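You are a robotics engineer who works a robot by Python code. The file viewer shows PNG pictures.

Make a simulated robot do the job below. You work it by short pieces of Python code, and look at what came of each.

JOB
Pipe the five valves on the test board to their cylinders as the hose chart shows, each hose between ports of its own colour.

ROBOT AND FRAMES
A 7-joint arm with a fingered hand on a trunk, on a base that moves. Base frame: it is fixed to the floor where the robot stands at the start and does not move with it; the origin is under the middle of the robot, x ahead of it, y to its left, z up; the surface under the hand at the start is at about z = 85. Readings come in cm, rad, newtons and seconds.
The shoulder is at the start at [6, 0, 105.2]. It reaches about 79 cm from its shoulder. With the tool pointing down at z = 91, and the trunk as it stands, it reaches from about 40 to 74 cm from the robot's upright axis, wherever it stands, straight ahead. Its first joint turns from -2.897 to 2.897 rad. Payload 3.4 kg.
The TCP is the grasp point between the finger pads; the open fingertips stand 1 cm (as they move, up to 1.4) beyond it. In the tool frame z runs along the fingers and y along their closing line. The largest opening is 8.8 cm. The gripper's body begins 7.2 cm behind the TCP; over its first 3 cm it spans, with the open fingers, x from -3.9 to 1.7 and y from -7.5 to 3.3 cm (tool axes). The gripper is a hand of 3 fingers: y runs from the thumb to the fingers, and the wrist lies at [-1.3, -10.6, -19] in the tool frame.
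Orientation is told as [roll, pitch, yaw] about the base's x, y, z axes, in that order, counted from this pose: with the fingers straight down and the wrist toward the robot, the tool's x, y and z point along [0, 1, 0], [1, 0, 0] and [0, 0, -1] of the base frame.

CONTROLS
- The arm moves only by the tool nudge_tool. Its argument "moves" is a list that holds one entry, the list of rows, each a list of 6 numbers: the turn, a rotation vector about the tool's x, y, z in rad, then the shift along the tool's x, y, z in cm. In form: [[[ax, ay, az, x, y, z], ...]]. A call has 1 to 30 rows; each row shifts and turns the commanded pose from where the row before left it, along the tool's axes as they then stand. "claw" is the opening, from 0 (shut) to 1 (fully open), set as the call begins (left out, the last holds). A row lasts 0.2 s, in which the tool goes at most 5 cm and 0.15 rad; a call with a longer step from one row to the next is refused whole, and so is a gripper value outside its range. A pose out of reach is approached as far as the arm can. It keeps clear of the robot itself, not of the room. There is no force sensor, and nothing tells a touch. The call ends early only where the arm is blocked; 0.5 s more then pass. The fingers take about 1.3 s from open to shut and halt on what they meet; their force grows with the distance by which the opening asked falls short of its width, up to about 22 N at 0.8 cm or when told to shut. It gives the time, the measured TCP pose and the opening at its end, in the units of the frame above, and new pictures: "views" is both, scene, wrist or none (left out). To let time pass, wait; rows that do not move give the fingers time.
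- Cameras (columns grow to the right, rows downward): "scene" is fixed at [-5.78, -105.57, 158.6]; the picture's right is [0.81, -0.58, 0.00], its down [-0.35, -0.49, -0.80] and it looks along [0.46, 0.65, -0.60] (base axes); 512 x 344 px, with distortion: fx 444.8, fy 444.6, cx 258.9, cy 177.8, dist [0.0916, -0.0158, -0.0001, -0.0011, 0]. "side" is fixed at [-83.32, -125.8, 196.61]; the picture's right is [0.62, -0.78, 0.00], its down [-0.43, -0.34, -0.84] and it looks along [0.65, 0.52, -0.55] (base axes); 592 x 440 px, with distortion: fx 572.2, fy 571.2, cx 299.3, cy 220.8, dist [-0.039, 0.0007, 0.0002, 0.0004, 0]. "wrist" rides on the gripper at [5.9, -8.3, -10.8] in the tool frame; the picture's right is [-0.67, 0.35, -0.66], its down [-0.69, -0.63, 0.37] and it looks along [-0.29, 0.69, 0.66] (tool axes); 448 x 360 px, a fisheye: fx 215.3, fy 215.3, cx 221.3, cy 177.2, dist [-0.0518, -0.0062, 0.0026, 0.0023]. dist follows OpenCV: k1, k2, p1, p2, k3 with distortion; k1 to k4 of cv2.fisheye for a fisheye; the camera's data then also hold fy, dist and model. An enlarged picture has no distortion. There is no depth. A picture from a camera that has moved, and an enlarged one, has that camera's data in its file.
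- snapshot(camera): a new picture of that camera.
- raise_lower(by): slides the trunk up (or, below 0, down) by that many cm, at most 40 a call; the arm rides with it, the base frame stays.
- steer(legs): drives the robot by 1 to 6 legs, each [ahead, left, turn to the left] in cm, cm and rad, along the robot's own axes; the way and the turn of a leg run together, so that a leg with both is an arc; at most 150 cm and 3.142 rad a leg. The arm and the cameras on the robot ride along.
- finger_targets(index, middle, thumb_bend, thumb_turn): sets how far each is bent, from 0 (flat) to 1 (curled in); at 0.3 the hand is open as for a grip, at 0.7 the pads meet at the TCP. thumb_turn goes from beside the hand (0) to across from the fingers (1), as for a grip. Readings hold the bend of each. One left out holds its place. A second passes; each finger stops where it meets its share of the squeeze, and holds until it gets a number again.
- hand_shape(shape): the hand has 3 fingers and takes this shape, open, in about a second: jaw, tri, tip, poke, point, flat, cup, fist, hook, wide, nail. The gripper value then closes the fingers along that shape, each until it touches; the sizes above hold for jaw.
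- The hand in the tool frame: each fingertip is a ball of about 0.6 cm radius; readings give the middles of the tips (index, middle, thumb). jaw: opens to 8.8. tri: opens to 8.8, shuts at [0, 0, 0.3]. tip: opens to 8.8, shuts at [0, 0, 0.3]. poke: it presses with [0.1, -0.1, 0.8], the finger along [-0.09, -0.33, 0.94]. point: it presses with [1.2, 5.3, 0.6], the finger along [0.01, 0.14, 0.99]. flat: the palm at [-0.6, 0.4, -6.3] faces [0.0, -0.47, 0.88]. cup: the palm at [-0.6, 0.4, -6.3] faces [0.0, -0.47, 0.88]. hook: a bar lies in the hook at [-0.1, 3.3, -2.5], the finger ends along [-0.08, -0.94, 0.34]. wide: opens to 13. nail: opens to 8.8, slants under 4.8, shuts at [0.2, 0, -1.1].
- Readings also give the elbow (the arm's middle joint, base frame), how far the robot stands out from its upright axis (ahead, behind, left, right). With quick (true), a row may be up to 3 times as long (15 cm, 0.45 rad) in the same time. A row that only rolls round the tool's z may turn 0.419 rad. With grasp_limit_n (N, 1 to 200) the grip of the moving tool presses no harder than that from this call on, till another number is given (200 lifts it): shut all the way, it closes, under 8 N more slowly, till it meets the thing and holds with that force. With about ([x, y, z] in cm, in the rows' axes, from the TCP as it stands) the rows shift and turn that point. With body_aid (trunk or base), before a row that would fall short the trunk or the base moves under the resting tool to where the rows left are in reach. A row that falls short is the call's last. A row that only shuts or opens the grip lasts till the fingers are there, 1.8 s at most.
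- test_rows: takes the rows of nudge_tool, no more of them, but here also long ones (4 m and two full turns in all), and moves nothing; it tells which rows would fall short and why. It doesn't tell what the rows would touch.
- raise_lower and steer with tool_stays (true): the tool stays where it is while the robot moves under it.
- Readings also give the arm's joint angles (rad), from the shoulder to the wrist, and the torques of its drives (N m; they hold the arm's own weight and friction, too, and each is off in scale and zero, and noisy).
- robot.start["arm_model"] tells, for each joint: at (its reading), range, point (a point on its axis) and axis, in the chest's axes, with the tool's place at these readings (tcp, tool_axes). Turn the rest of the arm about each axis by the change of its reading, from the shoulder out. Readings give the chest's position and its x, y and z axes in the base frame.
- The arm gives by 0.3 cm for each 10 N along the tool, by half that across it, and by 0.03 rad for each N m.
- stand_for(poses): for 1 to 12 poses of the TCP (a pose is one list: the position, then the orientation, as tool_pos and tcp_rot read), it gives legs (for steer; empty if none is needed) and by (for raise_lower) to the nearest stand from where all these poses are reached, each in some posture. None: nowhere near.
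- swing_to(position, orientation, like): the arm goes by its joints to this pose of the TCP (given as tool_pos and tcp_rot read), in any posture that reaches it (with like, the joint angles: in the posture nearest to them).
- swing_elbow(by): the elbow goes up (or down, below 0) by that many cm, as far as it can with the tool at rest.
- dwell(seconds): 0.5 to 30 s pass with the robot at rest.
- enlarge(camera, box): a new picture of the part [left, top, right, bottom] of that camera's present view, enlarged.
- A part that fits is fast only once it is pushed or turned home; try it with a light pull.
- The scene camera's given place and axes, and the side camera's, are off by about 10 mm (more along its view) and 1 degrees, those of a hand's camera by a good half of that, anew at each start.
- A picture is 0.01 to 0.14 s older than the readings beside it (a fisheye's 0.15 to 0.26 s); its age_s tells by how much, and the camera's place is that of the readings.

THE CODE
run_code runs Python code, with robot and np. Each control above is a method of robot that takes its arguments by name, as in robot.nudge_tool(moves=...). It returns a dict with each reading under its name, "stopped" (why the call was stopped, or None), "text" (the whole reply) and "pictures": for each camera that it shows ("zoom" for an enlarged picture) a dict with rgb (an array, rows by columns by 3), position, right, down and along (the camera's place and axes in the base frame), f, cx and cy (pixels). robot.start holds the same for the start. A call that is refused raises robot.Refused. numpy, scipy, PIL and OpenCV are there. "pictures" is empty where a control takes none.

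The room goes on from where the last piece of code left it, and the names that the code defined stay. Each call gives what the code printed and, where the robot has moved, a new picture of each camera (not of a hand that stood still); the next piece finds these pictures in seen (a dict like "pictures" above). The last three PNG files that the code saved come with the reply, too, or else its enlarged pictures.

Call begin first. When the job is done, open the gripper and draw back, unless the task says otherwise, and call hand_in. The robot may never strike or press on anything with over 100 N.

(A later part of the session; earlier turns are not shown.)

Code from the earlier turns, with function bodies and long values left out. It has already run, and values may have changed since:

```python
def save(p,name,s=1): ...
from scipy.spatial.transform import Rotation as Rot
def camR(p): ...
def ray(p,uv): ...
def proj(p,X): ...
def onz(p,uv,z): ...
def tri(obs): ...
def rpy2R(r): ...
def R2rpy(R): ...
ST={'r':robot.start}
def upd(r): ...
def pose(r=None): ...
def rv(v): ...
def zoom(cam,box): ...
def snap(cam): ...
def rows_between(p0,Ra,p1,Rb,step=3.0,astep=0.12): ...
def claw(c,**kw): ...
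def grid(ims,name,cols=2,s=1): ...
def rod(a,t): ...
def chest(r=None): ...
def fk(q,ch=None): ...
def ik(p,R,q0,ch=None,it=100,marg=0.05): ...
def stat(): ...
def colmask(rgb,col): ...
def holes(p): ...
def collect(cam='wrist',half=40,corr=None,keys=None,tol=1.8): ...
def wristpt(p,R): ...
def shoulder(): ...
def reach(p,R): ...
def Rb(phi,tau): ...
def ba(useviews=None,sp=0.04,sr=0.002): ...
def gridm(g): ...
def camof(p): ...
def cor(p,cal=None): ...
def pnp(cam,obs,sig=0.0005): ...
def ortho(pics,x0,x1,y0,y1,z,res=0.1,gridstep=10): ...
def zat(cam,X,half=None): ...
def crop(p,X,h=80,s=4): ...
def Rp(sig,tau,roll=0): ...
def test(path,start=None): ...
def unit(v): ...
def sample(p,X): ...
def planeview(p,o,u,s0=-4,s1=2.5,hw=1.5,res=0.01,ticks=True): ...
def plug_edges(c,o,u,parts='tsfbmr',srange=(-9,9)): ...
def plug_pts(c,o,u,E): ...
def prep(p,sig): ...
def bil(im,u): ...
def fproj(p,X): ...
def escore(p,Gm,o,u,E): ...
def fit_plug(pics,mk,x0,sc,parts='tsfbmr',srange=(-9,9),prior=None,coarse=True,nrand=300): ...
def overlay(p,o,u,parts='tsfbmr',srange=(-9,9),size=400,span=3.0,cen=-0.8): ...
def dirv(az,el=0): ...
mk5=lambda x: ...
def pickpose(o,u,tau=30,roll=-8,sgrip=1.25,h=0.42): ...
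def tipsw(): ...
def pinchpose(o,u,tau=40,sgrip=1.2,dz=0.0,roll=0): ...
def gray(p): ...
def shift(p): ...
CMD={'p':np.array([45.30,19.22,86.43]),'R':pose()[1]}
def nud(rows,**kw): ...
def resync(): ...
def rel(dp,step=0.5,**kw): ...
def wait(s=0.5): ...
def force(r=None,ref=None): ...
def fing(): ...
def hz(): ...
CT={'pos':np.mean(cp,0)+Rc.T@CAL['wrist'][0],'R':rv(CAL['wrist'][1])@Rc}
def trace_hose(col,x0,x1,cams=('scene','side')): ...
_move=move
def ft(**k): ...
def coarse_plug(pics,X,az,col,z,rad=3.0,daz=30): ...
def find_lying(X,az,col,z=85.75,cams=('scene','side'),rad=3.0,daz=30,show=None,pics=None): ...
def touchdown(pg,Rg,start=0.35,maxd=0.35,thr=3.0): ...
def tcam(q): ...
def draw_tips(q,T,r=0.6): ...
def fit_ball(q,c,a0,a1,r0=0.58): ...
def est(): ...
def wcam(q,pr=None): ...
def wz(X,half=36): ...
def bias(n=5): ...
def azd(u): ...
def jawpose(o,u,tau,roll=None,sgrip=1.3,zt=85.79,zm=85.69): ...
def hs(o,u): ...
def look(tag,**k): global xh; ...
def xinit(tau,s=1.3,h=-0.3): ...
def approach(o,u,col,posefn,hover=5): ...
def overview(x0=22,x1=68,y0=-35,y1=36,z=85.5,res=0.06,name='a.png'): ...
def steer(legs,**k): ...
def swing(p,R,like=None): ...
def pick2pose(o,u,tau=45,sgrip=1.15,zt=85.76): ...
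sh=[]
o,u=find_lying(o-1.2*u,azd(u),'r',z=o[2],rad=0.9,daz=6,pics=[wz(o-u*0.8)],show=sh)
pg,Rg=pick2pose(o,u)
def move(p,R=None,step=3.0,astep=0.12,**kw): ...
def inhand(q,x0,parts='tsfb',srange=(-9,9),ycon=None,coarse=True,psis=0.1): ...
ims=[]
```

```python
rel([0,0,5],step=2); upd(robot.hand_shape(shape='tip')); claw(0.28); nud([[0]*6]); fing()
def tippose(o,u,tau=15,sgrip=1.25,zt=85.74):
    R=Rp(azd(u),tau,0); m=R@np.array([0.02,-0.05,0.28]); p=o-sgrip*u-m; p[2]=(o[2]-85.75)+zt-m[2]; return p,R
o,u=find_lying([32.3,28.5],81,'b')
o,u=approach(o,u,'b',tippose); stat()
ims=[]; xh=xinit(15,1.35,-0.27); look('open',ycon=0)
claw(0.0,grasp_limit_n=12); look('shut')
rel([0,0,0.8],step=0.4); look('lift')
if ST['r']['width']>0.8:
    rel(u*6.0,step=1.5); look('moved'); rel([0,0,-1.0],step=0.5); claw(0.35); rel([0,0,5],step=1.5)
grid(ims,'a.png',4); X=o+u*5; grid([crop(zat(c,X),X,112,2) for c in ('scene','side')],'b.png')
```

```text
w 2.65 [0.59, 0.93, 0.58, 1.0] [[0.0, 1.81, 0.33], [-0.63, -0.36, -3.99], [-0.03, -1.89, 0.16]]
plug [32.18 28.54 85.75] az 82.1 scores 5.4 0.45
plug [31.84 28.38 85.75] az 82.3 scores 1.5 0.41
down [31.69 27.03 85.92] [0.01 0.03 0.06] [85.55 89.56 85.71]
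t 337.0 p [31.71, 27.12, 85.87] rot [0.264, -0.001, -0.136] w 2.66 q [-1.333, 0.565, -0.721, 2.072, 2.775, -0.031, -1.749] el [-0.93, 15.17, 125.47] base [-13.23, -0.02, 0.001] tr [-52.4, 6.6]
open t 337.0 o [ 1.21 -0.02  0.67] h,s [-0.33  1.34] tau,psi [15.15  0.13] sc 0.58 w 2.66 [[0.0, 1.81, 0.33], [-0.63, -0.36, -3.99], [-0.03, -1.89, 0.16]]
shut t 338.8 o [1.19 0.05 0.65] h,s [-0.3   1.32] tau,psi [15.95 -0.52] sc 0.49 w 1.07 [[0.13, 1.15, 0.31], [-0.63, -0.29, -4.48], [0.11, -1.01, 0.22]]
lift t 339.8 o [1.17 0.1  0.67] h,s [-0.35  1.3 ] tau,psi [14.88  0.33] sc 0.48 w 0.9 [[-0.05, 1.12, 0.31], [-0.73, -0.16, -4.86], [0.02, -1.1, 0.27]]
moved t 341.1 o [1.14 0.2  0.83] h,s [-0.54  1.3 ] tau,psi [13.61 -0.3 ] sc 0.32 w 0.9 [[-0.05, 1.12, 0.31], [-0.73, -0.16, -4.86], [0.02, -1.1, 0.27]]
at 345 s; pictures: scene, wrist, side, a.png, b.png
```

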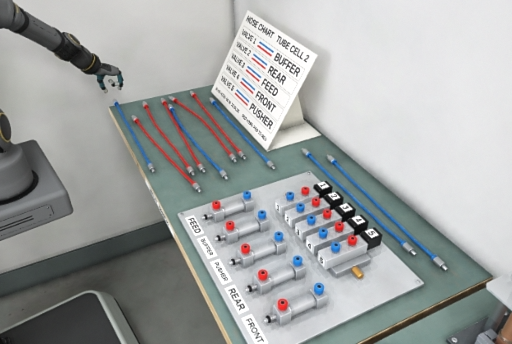

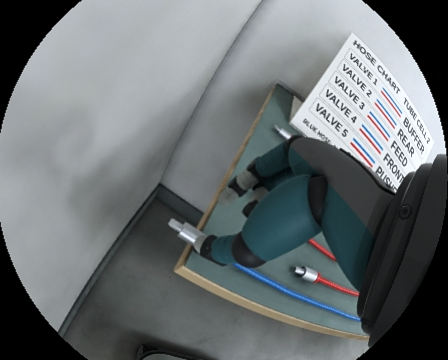

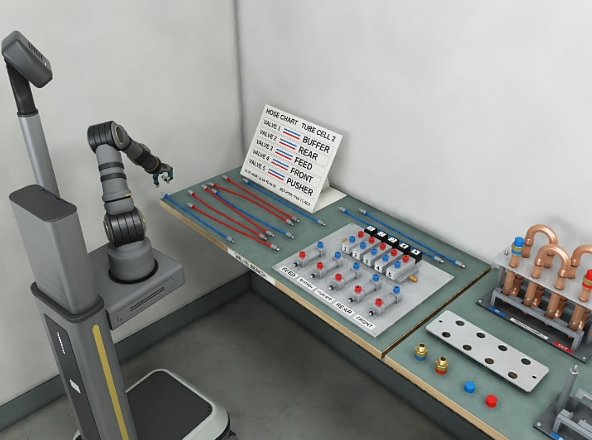

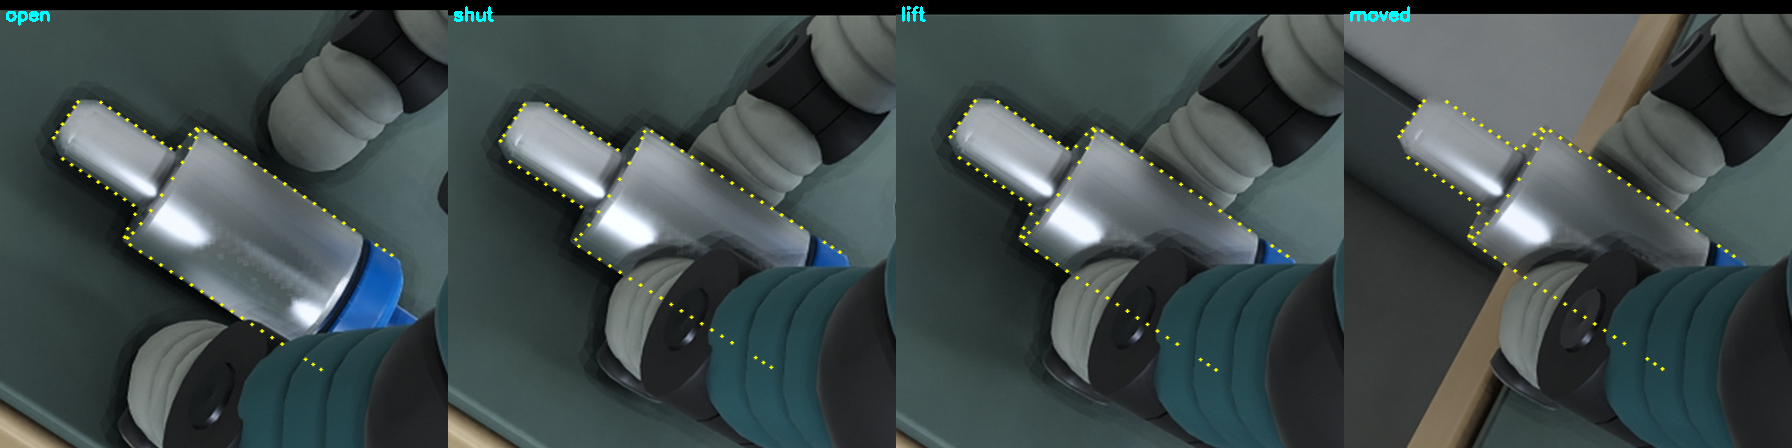

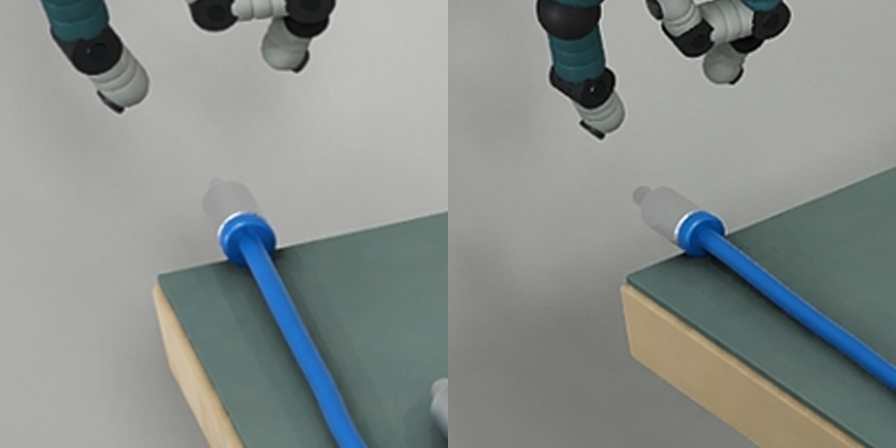

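```python
def groovepose(o,u,tau=52,roll=0,sgrip=1.15,ydir=None):
    "plug axis through the groove centre; ydir = wanted closing line (default: horizontal)"
    y=unit(np.cross(u,[0,0,1])) if ydir is None else unit(ydir-u*(u@ydir))
    y=rv(-u*np.radians(roll))@y; n=np.cross(y,u); t=np.radians(tau)
    x=u*np.cos(t)+n*np.sin(t); z=u*np.sin(t)-n*np.cos(t); R=np.c_[x,y,z]
    return o-sgrip*u-R@np.array([-0.17,0,0.32]),R
upd(robot.hand_shape(shape='jaw')); claw(0.3); nud([[0]*6])
o=o+u*6; print(o,u)
pg,Rg=groovepose(o,u,roll=10); print(np.linalg.det(Rg),np.abs(Rg-Rp(azd(u),52,-10)).max())
move(pg+[0,0,5],Rg); move(pg+[0,0,2],Rg); move(pg+[0,0,1.2],Rg); move(pg+[0,0,0.7],Rg); wait(); stat(); print(bias(3))
def fit_free(pics,o,u,sc=(.2,.2,.2,.08,.08),parts='tsfbmr',pz=None):
    e1=unit(np.cross(u,[0.3,0.1,1])); e2=np.cross(u,e1)
    mk=lambda x:(o+x[:3],unit(u+x[3]*e1+x[4]*e2))
    x,s=fit_plug(pics,mk,np.zeros(5),sc,parts,prior=(lambda x:0.5*(x[2]/pz)**2) if pz else None,nrand=500); return (*mk(x),s)
w=wz(o-0.8*u); o,u,s=fit_free([w],o+[0.1,0,0],u,pz=0.08); print(o,u,s)
pg,Rg=groovepose(o,u,roll=10); pg=pg-bias(3)
move(pg+[0,0,0.3],Rg); r0=ST['r']; move(pg,Rg,step=0.2); wait(); print(force(ST['r'],r0),tipsw())
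ims=[]; xh=xinit(52,1.3,-0.33); look('open',ycon=0)
grid(ims+[overlay(w,o,u)],'a.png')
```

```text
[32.64 34.32 85.75] [0.13 0.99 0.  ]
1.0000000000000002 1.1102230246251565e-16
t 353.5 p [32.39, 33.06, 86.82] rot [0.909, -0.174, -0.133] w 2.58 q [-0.319, 0.674, 0.333, 2.178, 0.061, -0.866, 0.756] el [10.44, 6.8, 123.55] base [-13.23, -0.02, 0.001] tr [-52.4, 6.6]
[-0.02  0.    0.05]
[32.64 34.37 85.71] [ 0.16  0.99 -0.03] 0.21467597979420291
[0.85 1.3  0.24] [[34.35 33.31 86.67]
 [34.37 32.27 85.68]
 [30.57 33.44 85.66]]
open t 355.1 o [ 0.57 -0.03  1.18] h,s [-0.28  1.28] tau,psi [52.13  0.16] sc 0.28 w 2.59 [[0.57, 1.92, 0.36], [-0.86, 1.92, 0.22], [0.04, -1.95, 0.23]]
at 355 s; pictures: scene, wrist, side, a.png
```

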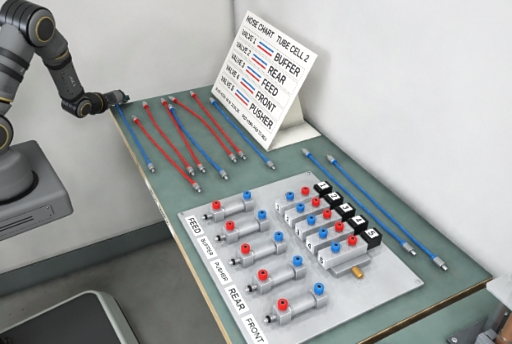

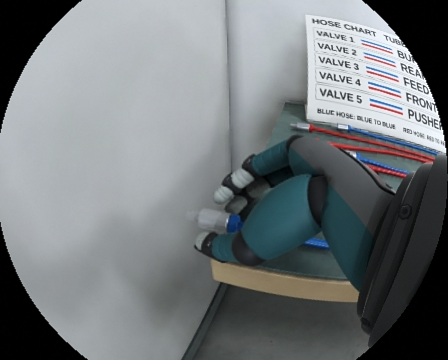

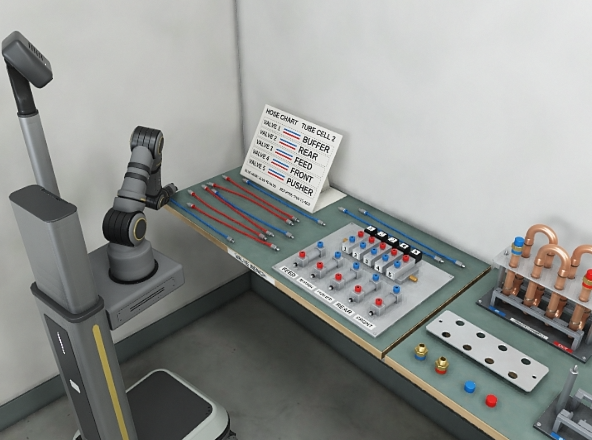

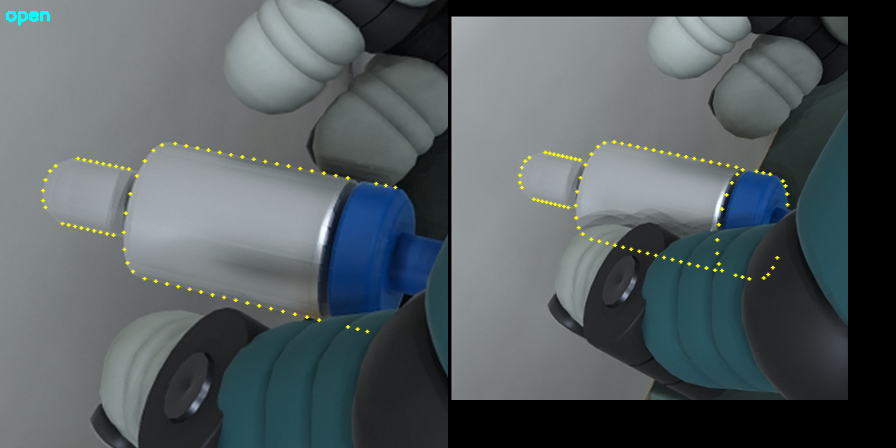

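```python
ims=[]
claw(0.07,grasp_limit_n=14); look('shut')
rel([0,0,2],step=0.7); rel(-u*4*np.array([1,1,0])+[1,0,0],step=1.5); look('lift')
for t in (5,15,30):
    if ST['r']['width']>0.65: wait(t); nud([[0]*6]); look('+%d'%t)
grid(ims,'a.png',3)
```

```text
shut t 356.5 o [0.33 0.02 1.32] h,s [-0.45  1.29] tau,psi [56.58 -1.61] sc 0.25 w 0.99 [[0.37, 0.8, 0.23], [-0.89, 1.18, 0.32], [0.11, -0.78, 0.06]]
lift t 358.8 o [0.18 0.02 1.46] h,s [-0.55  1.36] tau,psi [60.89 -0.16] sc 0.30 w 0.96 [[0.56, 0.73, 0.26], [-0.89, 1.18, 0.32], [0.02, -0.91, 0.2]]
+5 t 364.4 o [0.23 0.09 1.57] h,s [-0.64  1.45] tau,psi [57.72  1.72] sc 0.32 w 0.81 [[0.53, 0.84, 0.28], [-0.94, 1.1, 0.42], [-0.04, -1.01, 0.24]]
+15 t 379.8 o [0.18 0.14 1.66] h,s [-0.78  1.48] tau,psi [56.07  2.7 ] sc 0.32 w 0.76 [[0.53, 0.84, 0.28], [-0.94, 1.1, 0.42], [-0.04, -1.01, 0.24]]
+30 t 410.1 o [0.19 0.13 1.66] h,s [-0.76  1.48] tau,psi [56.05  3.34] sc 0.32 w 0.76 [[0.53, 0.84, 0.28], [-0.94, 1.1, 0.42], [-0.04, -1.01, 0.24]]
at 410 s; pictures: scene, wrist, side, a.png
```

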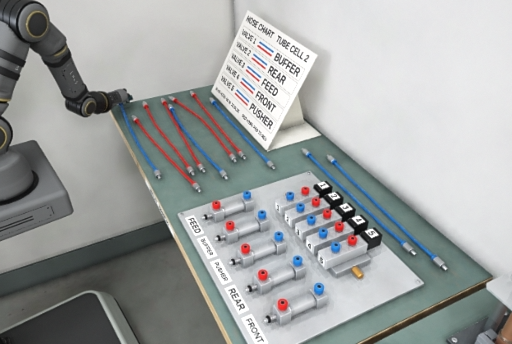

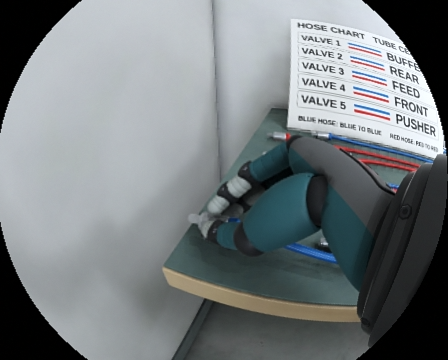

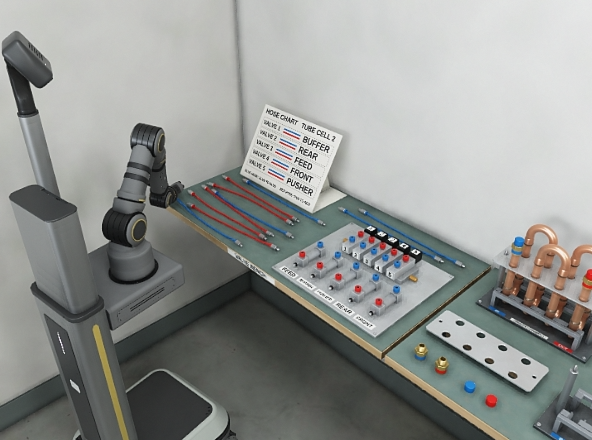

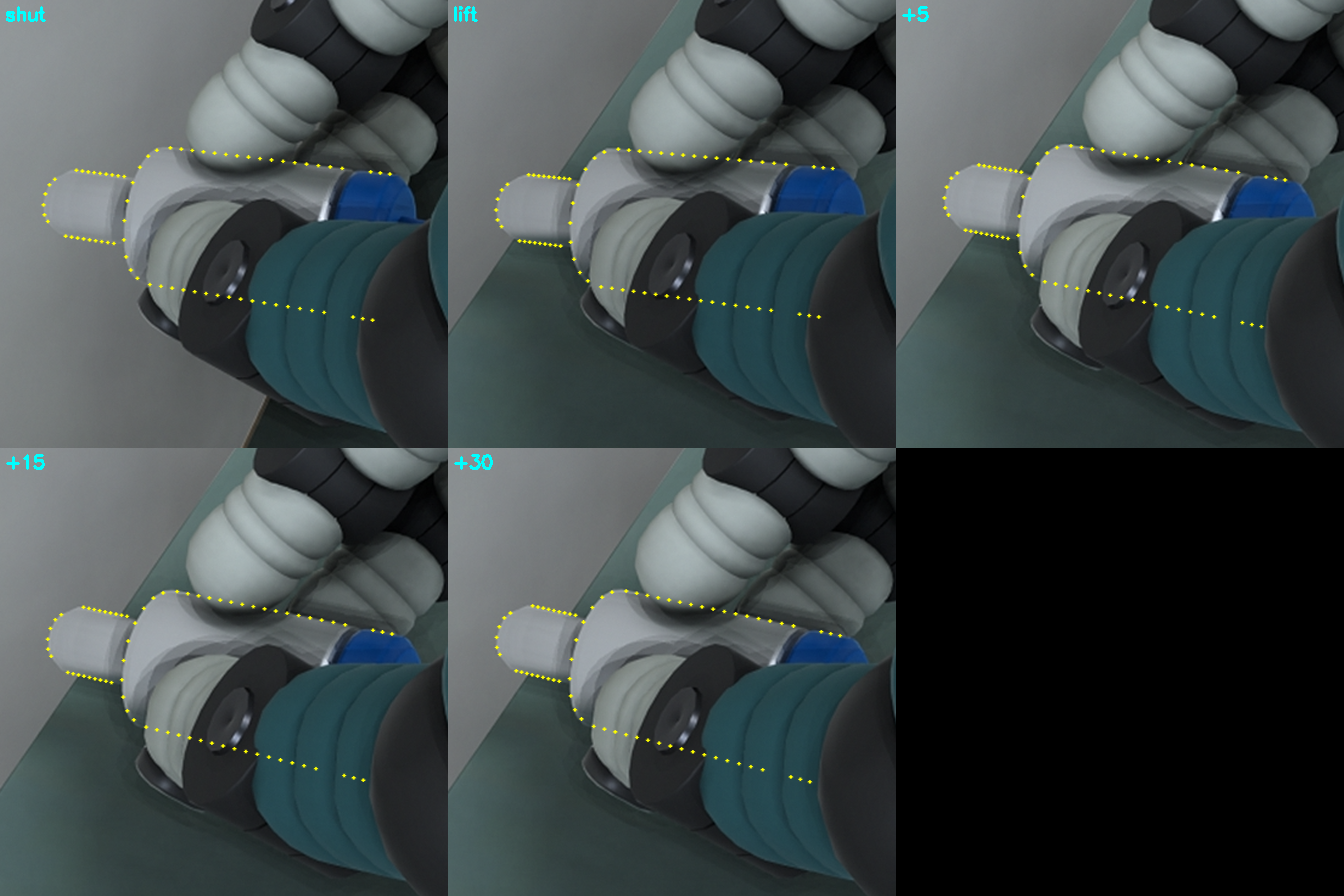

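```python
ims=[]
Rs=Rp(82,52,0); move([37,22,95],Rs,step=2); look('up')
for a,p in ((-30,[38,18,96]),(-60,[39,14,97]),(-90,[39,10,97])):
    if ST['r']['width']<0.55: break
    move(p,Rs@rv([0,np.radians(a),0]),astep=0.12); oo,uu=look('a%d'%a); print('   world',CMD['R']@uu)
stat(); grid(ims,'a.png',4); grid([zoom('scene',[90,30,260,190]),zoom('side',[140,110,310,260])],'b.png')
```

```text
up t 411.9 o [0.3  0.11 1.56] h,s [-0.74  1.41] tau,psi [51.48  4.75] sc 0.30 w 0.76 [[0.53, 0.84, 0.28], [-0.94, 1.1, 0.42], [-0.04, -1.01, 0.24]]
a-30 t 414.5 o [1.   0.07 0.36] h,s [0.76 0.74] tau,psi [65.59  0.53] sc 0.28 w 0.82 [[0.47, 0.88, 0.36], [-0.92, 0.94, 0.25], [-0.04, -1.01, 0.24]]
   world [ 0.11  0.72 -0.69]
a-60 t 416.1 o [1.4  0.16 3.82] h,s [-1.36  3.84] tau,psi [50.39  1.44] sc 0.23 w 0.82 [[0.47, 0.88, 0.36], [-0.92, 0.94, 0.25], [-0.04, -1.01, 0.24]]
   world [ 0.1   0.52 -0.85]
a-90 t 417.4 o [ 1.05  0.05 -0.42] h,s [1.07 0.36] tau,psi [49.72  4.27] sc 0.27 w 0.82 [[0.47, 0.88, 0.36], [-0.92, 0.94, 0.25], [-0.04, -1.01, 0.24]]
   world [ 0.08  0.03 -1.  ]
t 417.4 p [39.01, 9.99, 96.99] rot [-0.665, 0.0, -0.139] w 0.82 q [0.016, 0.588, 0.71, 1.663, -1.36, 1.312, 1.115] el [10.01, 2.14, 125.39] base [-13.23, -0.02, 0.001] tr [-52.4, 6.6]
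at 417 s; pictures: scene, wrist, side, a.png, b.png
```

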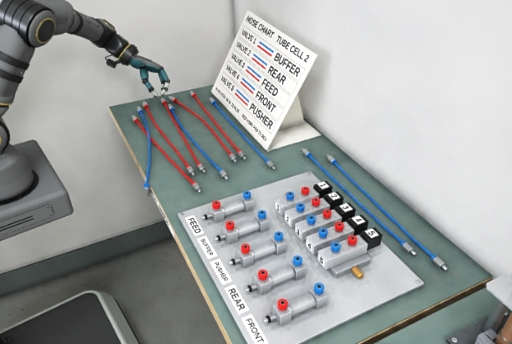

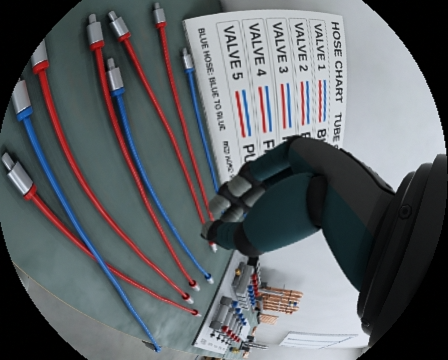

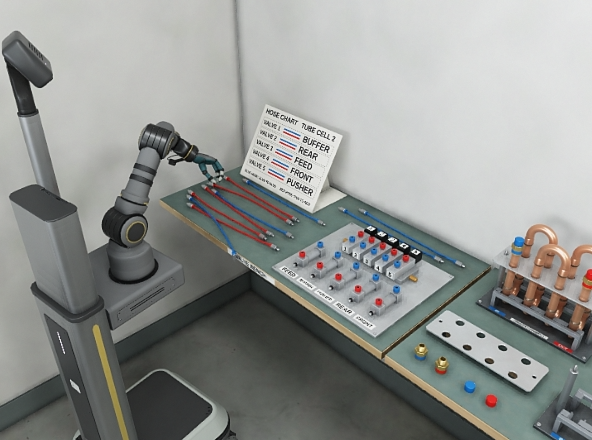

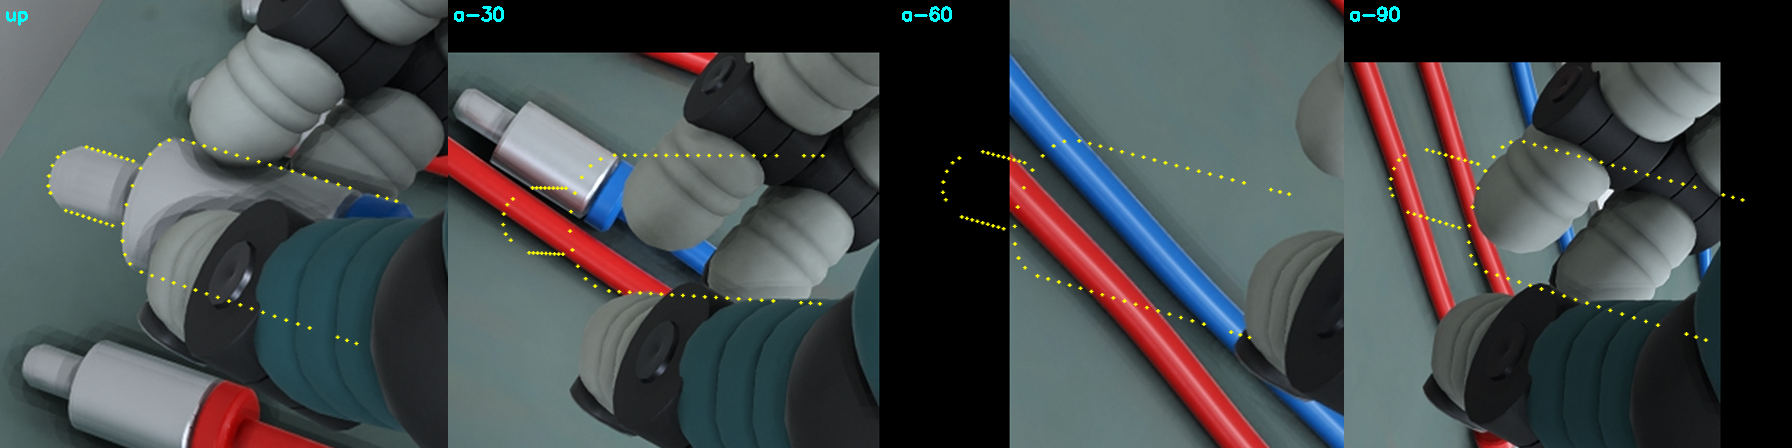

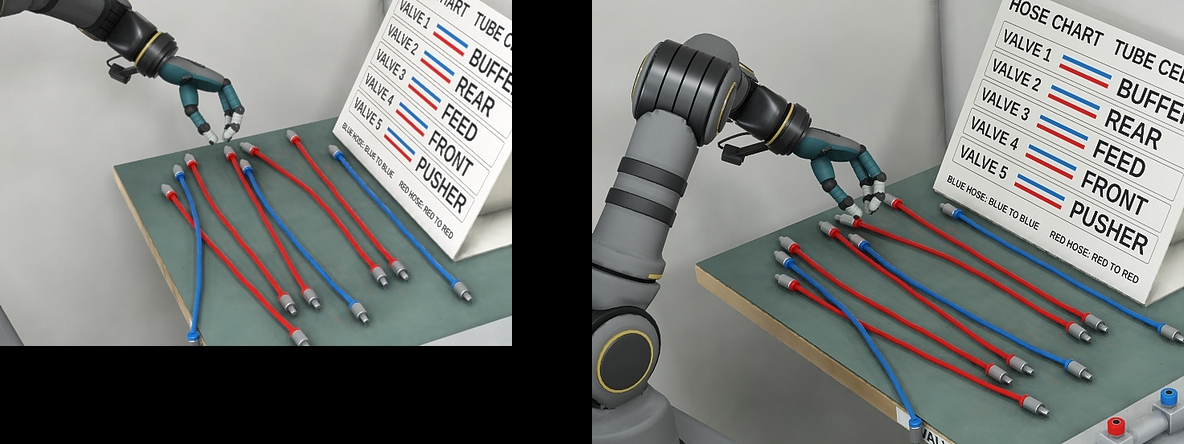

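```python
move([38,14,104],Rp(82,0)); stat(); overview(x0=17)
X=np.array([23,-12,84]); grid([zat('scene',X,40),zat('side',X,40)],'b.png')
```

```text
t 419.1 p [38.07, 14.03, 103.95] rot [-0.002, -0.002, -0.141] w 0.82 q [0.508, 0.223, 1.004, 1.792, -0.771, 0.791, 1.005] el [0.91, -1.54, 130.21] base [-13.23, -0.02, 0.001] tr [-52.4, 6.6]
at 419 s; pictures: scene, wrist, side, a.png, b.png
```

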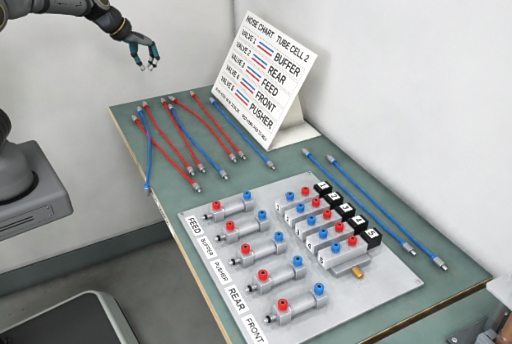

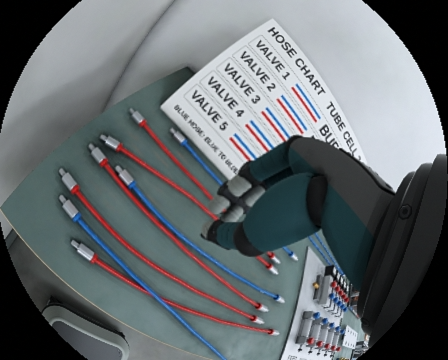

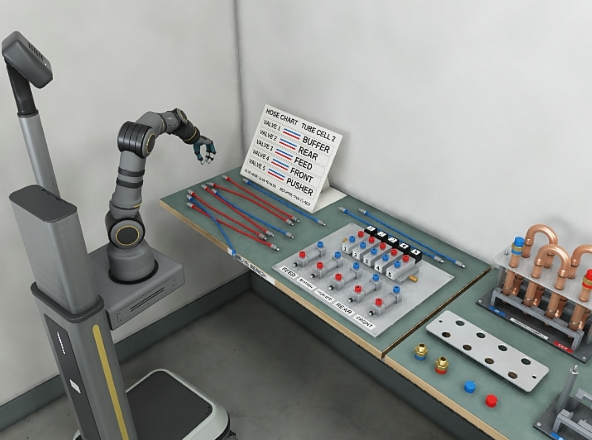

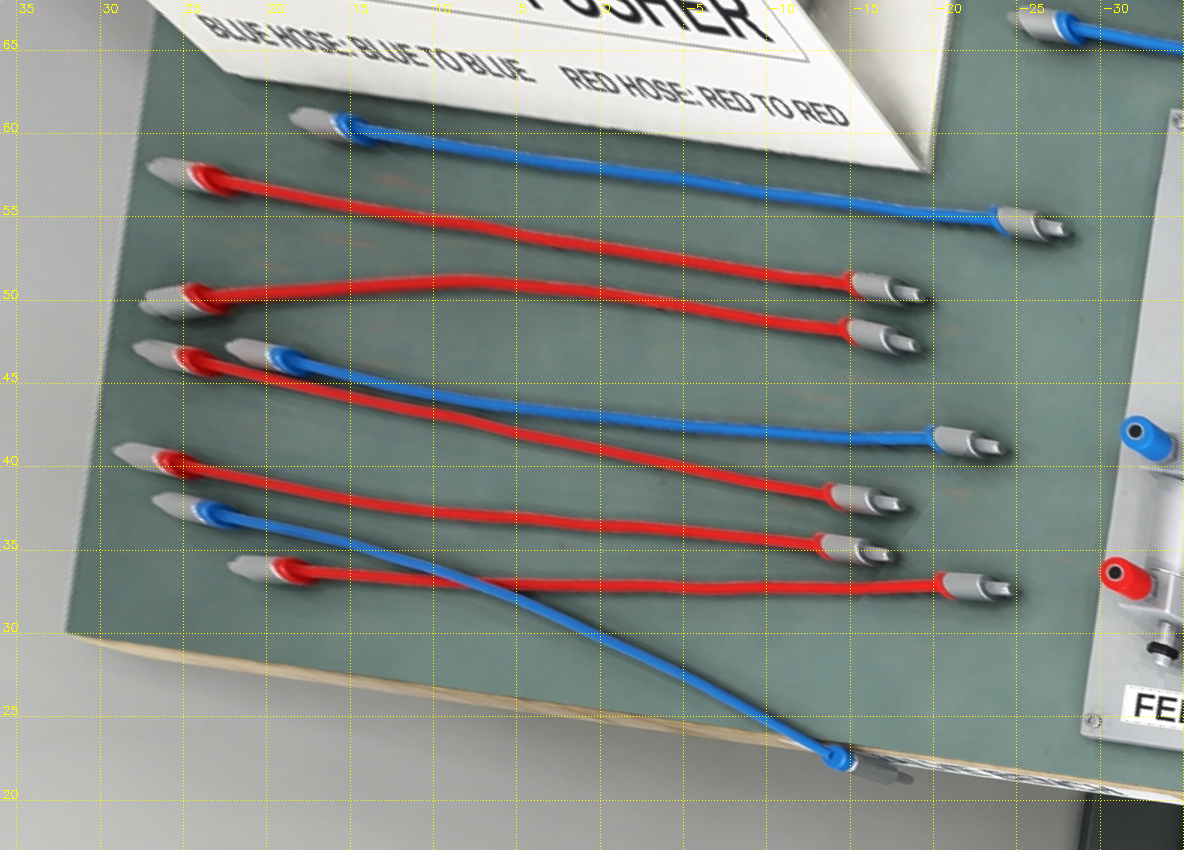

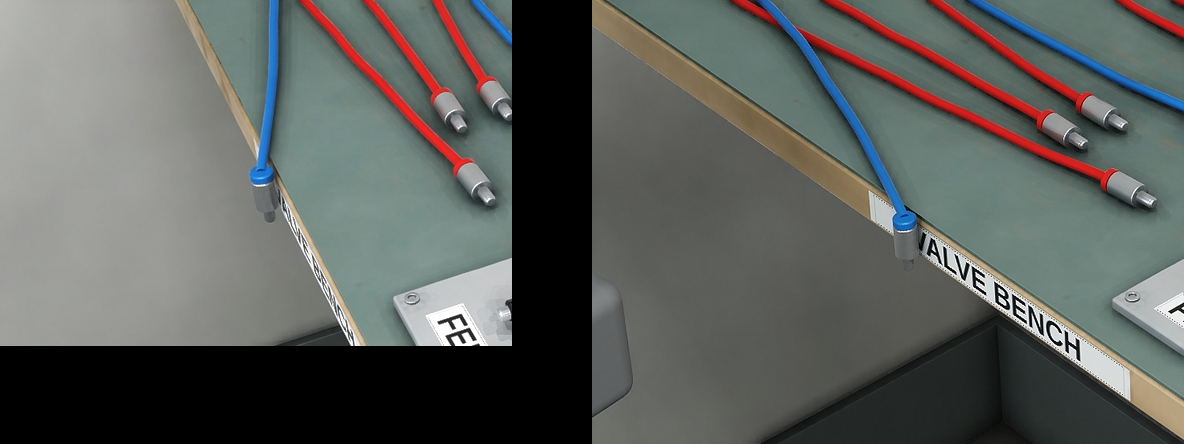

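```python
steer([[9,0,0]]); upd(robot.hand_shape(shape='jaw')); claw(0.27); nud([[0]*6])
def approach2(o,u,col,posefn,hover=5,thr=2.5,back=0.05):
    pg,Rg=posefn(o,u)[:2]
    move(pg+[0,0,hover],Rg); move(pg+[0,0,1.6],Rg,step=1.5); move(pg+[0,0,1.1],Rg); move(pg+[0,0,0.7],Rg); wait()
    o,u=find_lying(o-1.2*u,azd(u),col,z=o[2],rad=0.8,daz=6,pics=[wz(o-u*0.8)])
    pg,Rg=posefn(o,u)[:2]; pg=pg-bias(4)
    rs=[move(pg+[0,0,z],Rg) for z in (0.5,0.4,0.3)]; r0={'joint torques':np.mean([r['joint torques'] for r in rs[1:]],0)}; z=0.3; log=[]
    while z>-0.45:
        z-=0.08; r=move(pg+[0,0,z],Rg); F=force(r,r0); log.append((round(z,2),round(F[2],1)))
        if F[2]>thr and z<0.1: break
    print('touch',log,'tips',tipsw()[:,2]); rel([0,0,back]); return o,u
o,u=find_lying([57.3,24.5],80,'r')
fn=lambda o,u:jawpose(o,u,20,zt=85.72,zm=85.62)
print(fn(o,u))
o,u=approach2(o,u,'r',fn); stat()
ims=[]; xh=xinit(20,1.3,-0.4); look('open',ycon=0); grid(ims,'a.png')
```

```text
base [-3.69, 0.12, 0.001] None
plug [57.41 25.15 85.75] az 80.7 scores 5.4 0.48
(array([57.23, 23.94, 86.13]), array([[ 0.13,  0.98,  0.13],
       [ 0.93, -0.16,  0.33],
       [ 0.34,  0.08, -0.94]]), np.float64(4.5))
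plug [57.17 25.19 85.75] az 80.6 scores 1.5 0.46
touch [(0.22, np.float64(-1.3)), (0.14, np.float64(1.3)), (0.06, np.float64(-0.6)), (-0.02, np.float64(1.5)), (-0.1, np.float64(5.3))] tips [86.27 85.78 85.72]
t 432.5 p [57.0, 23.91, 86.25] rot [0.349, -0.082, -0.16] w 2.29 q [-0.038, 0.843, 0.503, 1.55, -1.679, 0.367, 2.018] el [23.57, 2.8, 120.23] base [-3.7, 0.12, 0.001] tr [-52.4, 6.6]
open t 432.5 o [ 1.01 -0.03  0.86] h,s [-0.46  1.25] tau,psi [20.23  0.11] sc 0.60 w 2.29 [[0.53, 1.69, 0.24], [-0.91, 1.78, 0.25], [-0.01, -1.71, 0.29]]
at 433 s; pictures: scene, wrist, side, a.png
```

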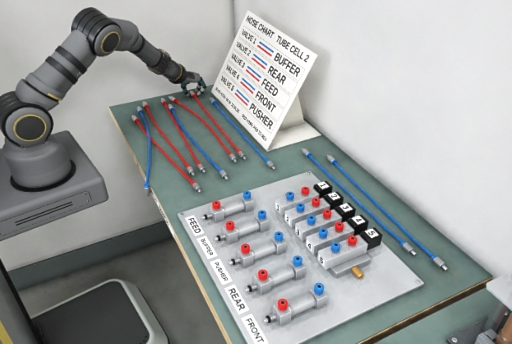

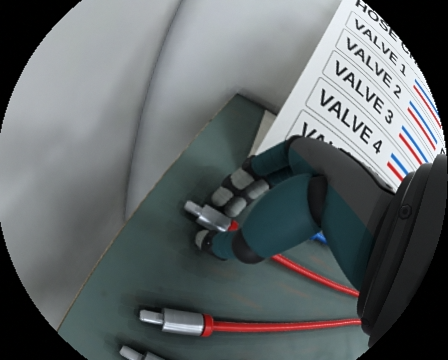

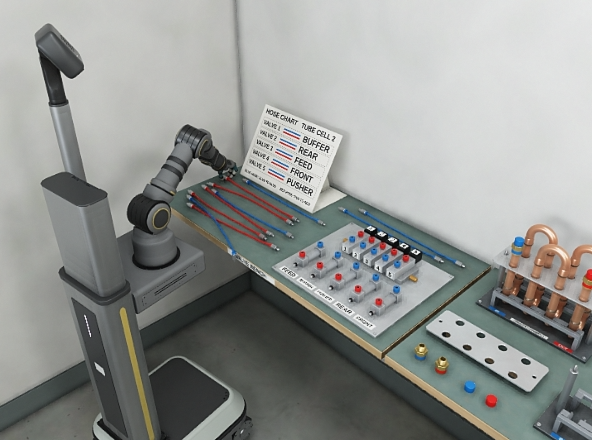

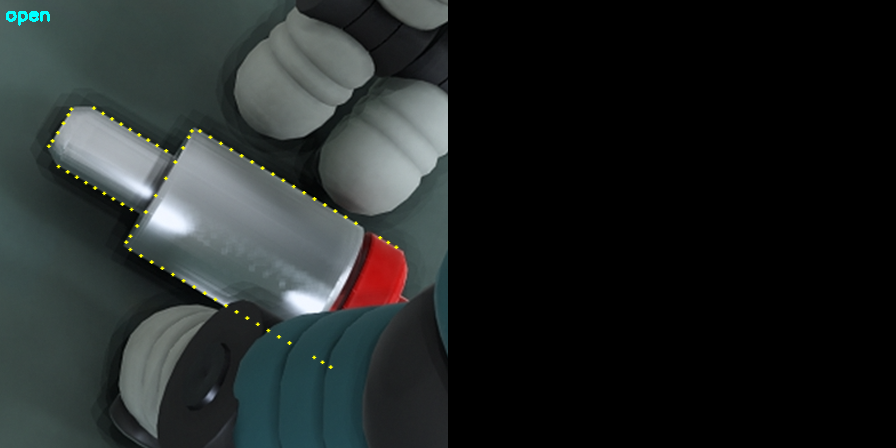

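```python
nud([[0]*6],grasp_limit_n=10)
ft(index=0.66,middle=0.68,thumb_bend=0.68); nud([[0]*6]); look('shut')
rel([0,0,1.5],step=0.7); look('lift')
def held():
    T=np.array(ST['r']['fingertips']); return T[1,1]-T[2,1]
def jig(n=5):
    for i in range(n): nud([[0,0,0,0,0,-0.3],[0,0,0,0,0,0.3]]*3)
for t in (3,6,10):
    if held()>1.9: jig(t); look('+%d'%t)
grid(ims,'a.png',3)
```

```text
shut t 434.5 o [0.89 0.01 1.03] h,s [-0.67  1.18] tau,psi [19.58 -0.05] sc 0.50 w 0.77 [[0.44, 0.98, 0.27], [-1.0, 1.54, 0.53], [-0.02, -1.16, 0.38]]
lift t 435.6 o [0.87 0.12 1.1 ] h,s [-0.79  1.15] tau,psi [17.18 -0.88] sc 0.43 w 0.76 [[0.35, 1.09, 0.27], [-1.02, 1.21, 0.42], [-0.13, -1.12, 0.44]]
+3 t 440.2 o [0.9  0.06 1.04] h,s [-0.76  1.15] tau,psi [15.63 -0.48] sc 0.40 w 0.77 [[0.48, 1.13, 0.28], [-1.0, 1.26, 0.48], [-0.13, -1.12, 0.44]]
+6 t 449.8 o [0.9  0.03 1.01] h,s [-0.7   1.16] tau,psi [16.93 -0.07] sc 0.42 w 0.77 [[0.52, 1.04, 0.33], [-1.0, 1.26, 0.48], [-0.13, -1.12, 0.44]]
+10 t 465.6 o [0.9  0.03 1.03] h,s [-0.73  1.16] tau,psi [16.84 -0.36] sc 0.42 w 0.76 [[0.52, 1.04, 0.33], [-1.0, 1.26, 0.48], [-0.13, -1.12, 0.44]]
at 466 s; pictures: scene, wrist, side, a.png
```

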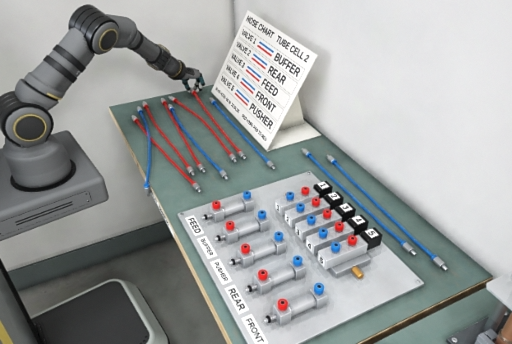

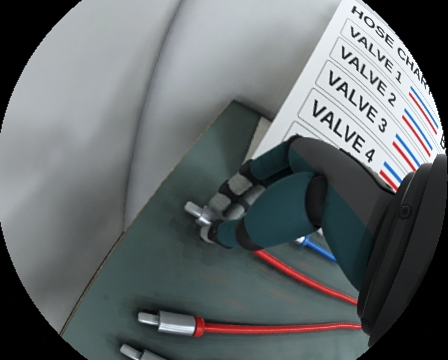

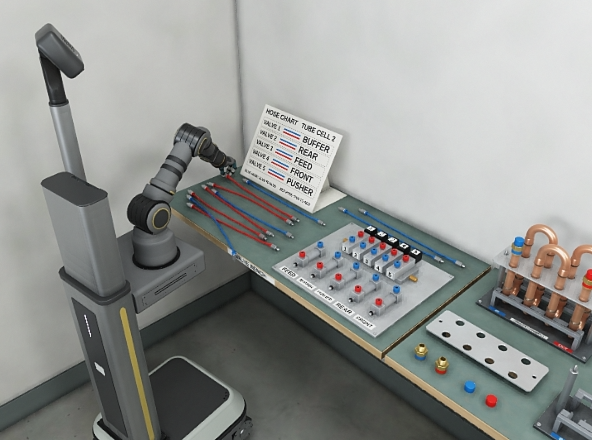

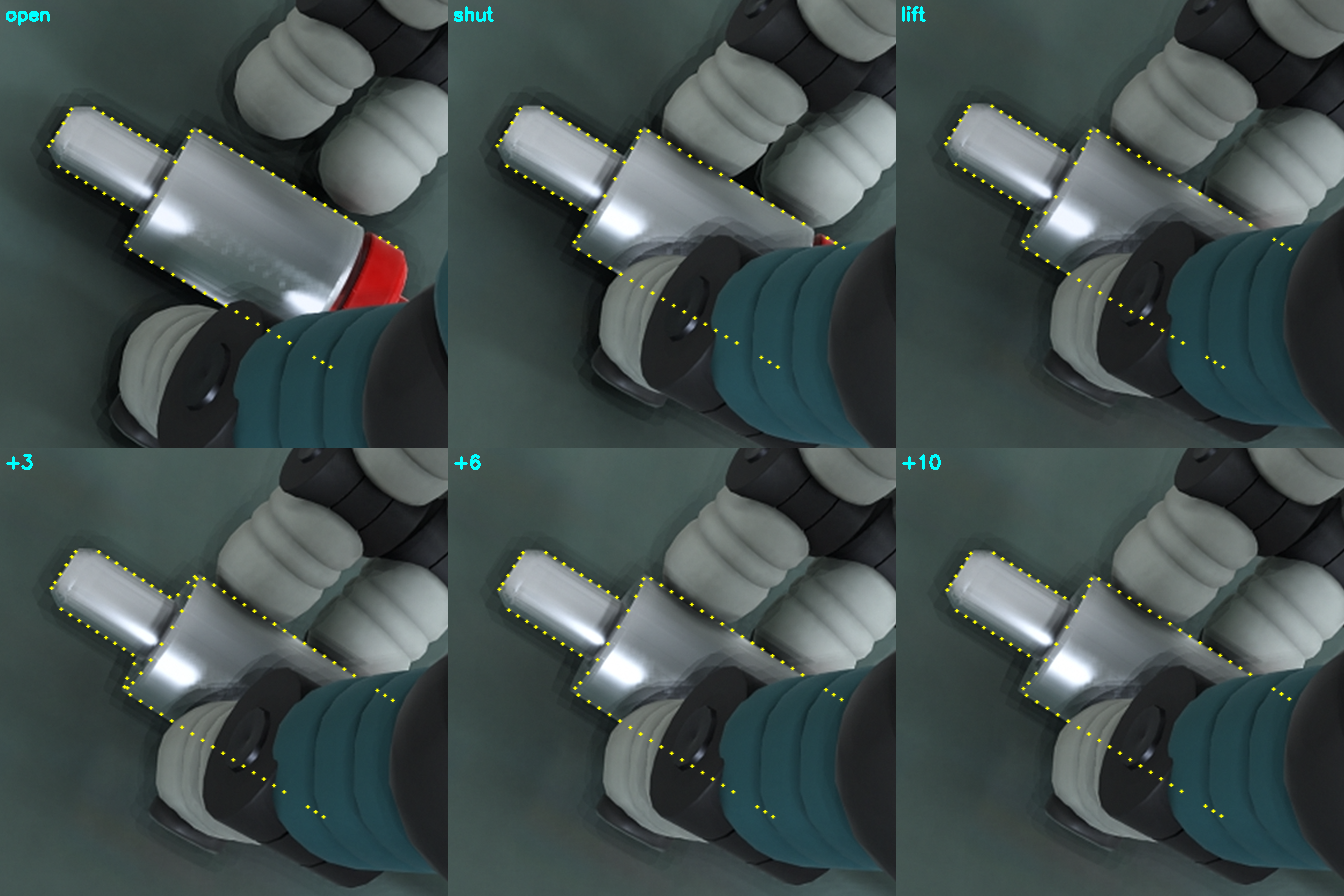

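```python
ims=[]
Rs=Rp(81,20,0); move([55,22,94],Rs,step=2); look('up')
for a,p in ((-30,[54,19,95]),(-60,[53,16,96]),(-87,[53,13,97])):
    if held()<2.1: break
    move(p,Rs@rv([0,np.radians(a),0]),astep=0.12); oo,uu=look('a%d'%a); print('   world',CMD['R']@uu)
stat(); grid(ims,'a.png',4); grid([zoom('scene',[120,30,290,190]),zoom('side',[170,110,340,260])],'b.png')
```

```text
up t 466.9 o [ 1.44  0.25 -0.15] h,s [0.05 1.45] tau,psi [-3.81  0.56] sc 0.12 w 0.38 [[0.52, 1.04, 0.33], [-1.04, 1.25, 0.47], [-0.12, -0.84, 0.37]]
t 466.9 p [55.0, 21.95, 94.08] rot [0.347, -0.003, -0.155] w 0.38 q [0.19, 0.672, 0.745, 1.606, -1.154, 0.471, 1.464] el [20.28, -1.2, 124.05] base [-3.69, 0.12, 0.001] tr [-52.4, 6.6]
at 467 s; pictures: scene, wrist, side, a.png, b.png
```

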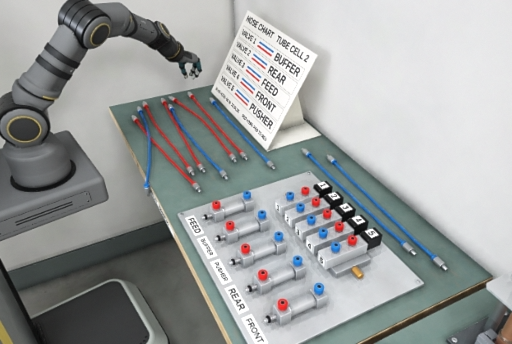

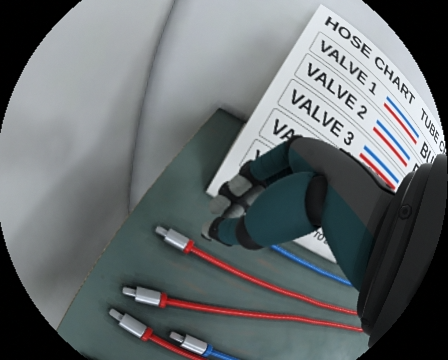

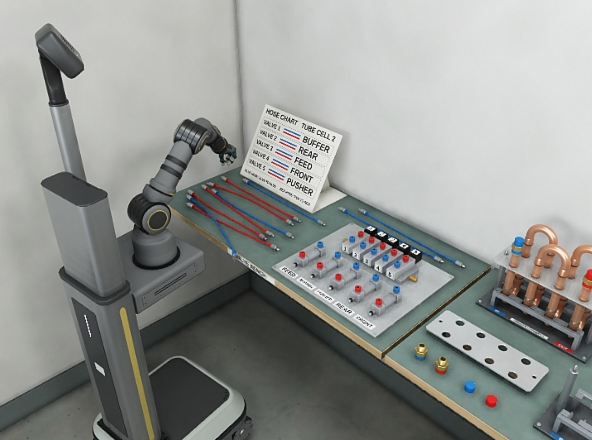

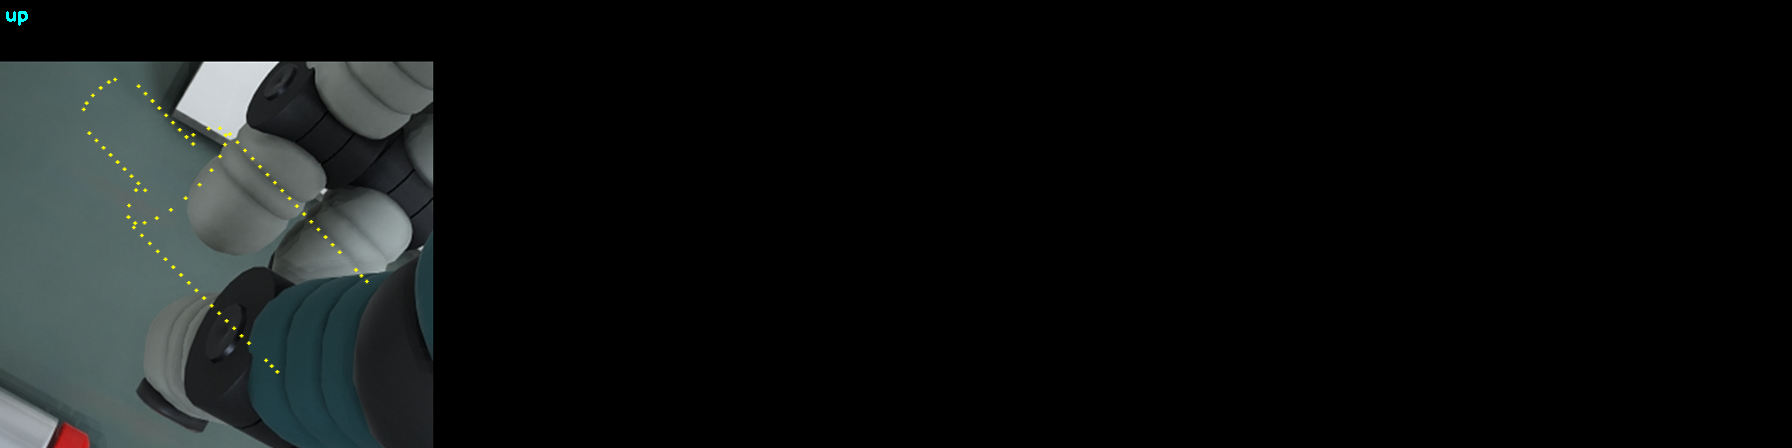

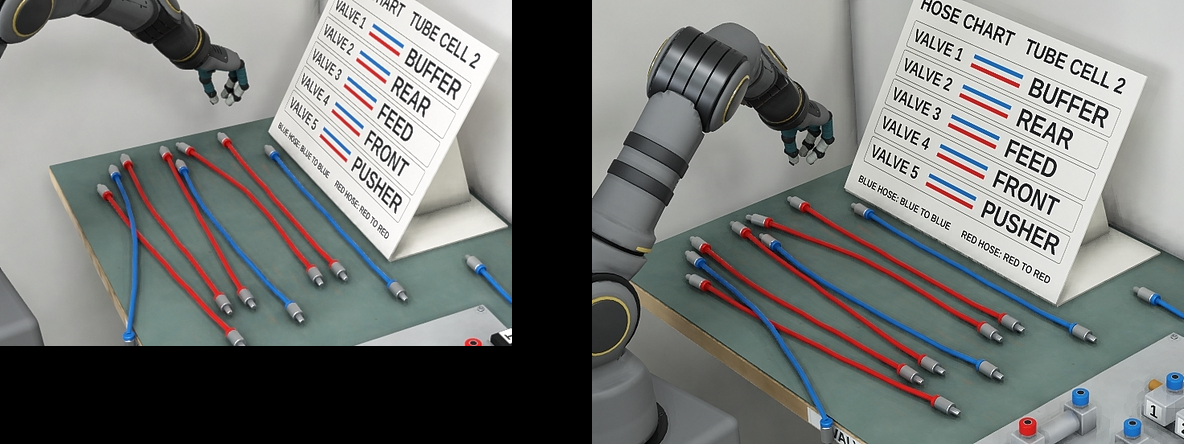

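```python
upd(robot.hand_shape(shape='tip')); claw(0.28); nud([[0]*6])
o,u=find_lying([55.3,24],81,'r')
fn=lambda o,u:tippose(o,u,45,sgrip=1.35,zt=85.72)
o,u=approach2(o,u,'r',fn,back=0.08); stat()
ims=[]; xh=xinit(45,1.5,-0.2); look('open',ycon=0)
claw(0.0,grasp_limit_n=9); look('shut')
def held():
    T=np.array(ST['r']['fingertips']); return T[0,1]-T[2,1]>1.7 and ST['r']['width']>0.6
rel([0,0,1.5],step=0.7); look('lift')
for t in (3,6,10):
    if held(): jig(t); look('+%d'%t)
grid(ims,'a.png',3)
```

```text
plug [56.35 24.86 85.75] az 82.7 scores 5.5 0.50
plug [56.98 24.83 85.75] az 83.8 scores 2.5 0.16
touch [(0.22, np.float64(-1.7)), (0.14, np.float64(0.8)), (0.06, np.float64(-0.0)), (-0.02, np.float64(2.7))] tips [85.79 88.16 86.02]
t 479.6 p [56.88, 23.28, 86.0] rot [0.781, -0.002, -0.108] w 2.35 q [-0.117, 0.833, 0.15, 1.621, -0.958, -0.342, 1.611] el [23.11, 3.06, 119.92] base [-3.69, 0.12, 0.001] tr [-52.4, 6.6]
open t 479.6 o [0.84 0.03 1.  ] h,s [-0.12  1.3 ] tau,psi [44.86  3.79] sc 0.48 w 2.35 [[0.14, 1.45, 0.13], [-0.72, -0.29, -4.12], [0.18, -1.39, 0.05]]
shut t 480.5 o [0.62 0.24 1.38] h,s [-0.54  1.42] tau,psi [44.93  3.59] sc 0.47 w 0.39 [[0.06, 1.19, 0.47], [-0.78, -0.3, -4.1], [0.08, -1.07, 0.26]]
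lift t 481.5 o [0.75 0.04 1.04] h,s [-0.26  1.26] tau,psi [42.52  1.26] sc 0.42 w 1.04 [[0.01, 1.06, 0.34], [-0.66, -0.3, -4.66], [0.07, -1.21, 0.25]]
+3 t 487.1 o [0.76 0.03 1.02] h,s [-0.25  1.25] tau,psi [41.85  1.  ] sc 0.41 w 1.04 [[0.01, 1.06, 0.34], [-0.76, -0.3, -4.72], [0.07, -1.21, 0.25]]
+6 t 497.6 o [0.78 0.02 0.99] h,s [-0.24  1.24] tau,psi [40.53  0.66] sc 0.41 w 1.04 [[0.01, 1.06, 0.34], [-0.76, -0.3, -4.72], [0.07, -1.21, 0.25]]
+10 t 514.8 o [ 0.8  -0.01  0.94] h,s [-0.2   1.22] tau,psi [40.03  1.08] sc 0.41 w 1.04 [[0.01, 1.06, 0.34], [-0.76, -0.3, -4.72], [0.07, -1.21, 0.25]]
at 515 s; pictures: scene, wrist, side, a.png
```

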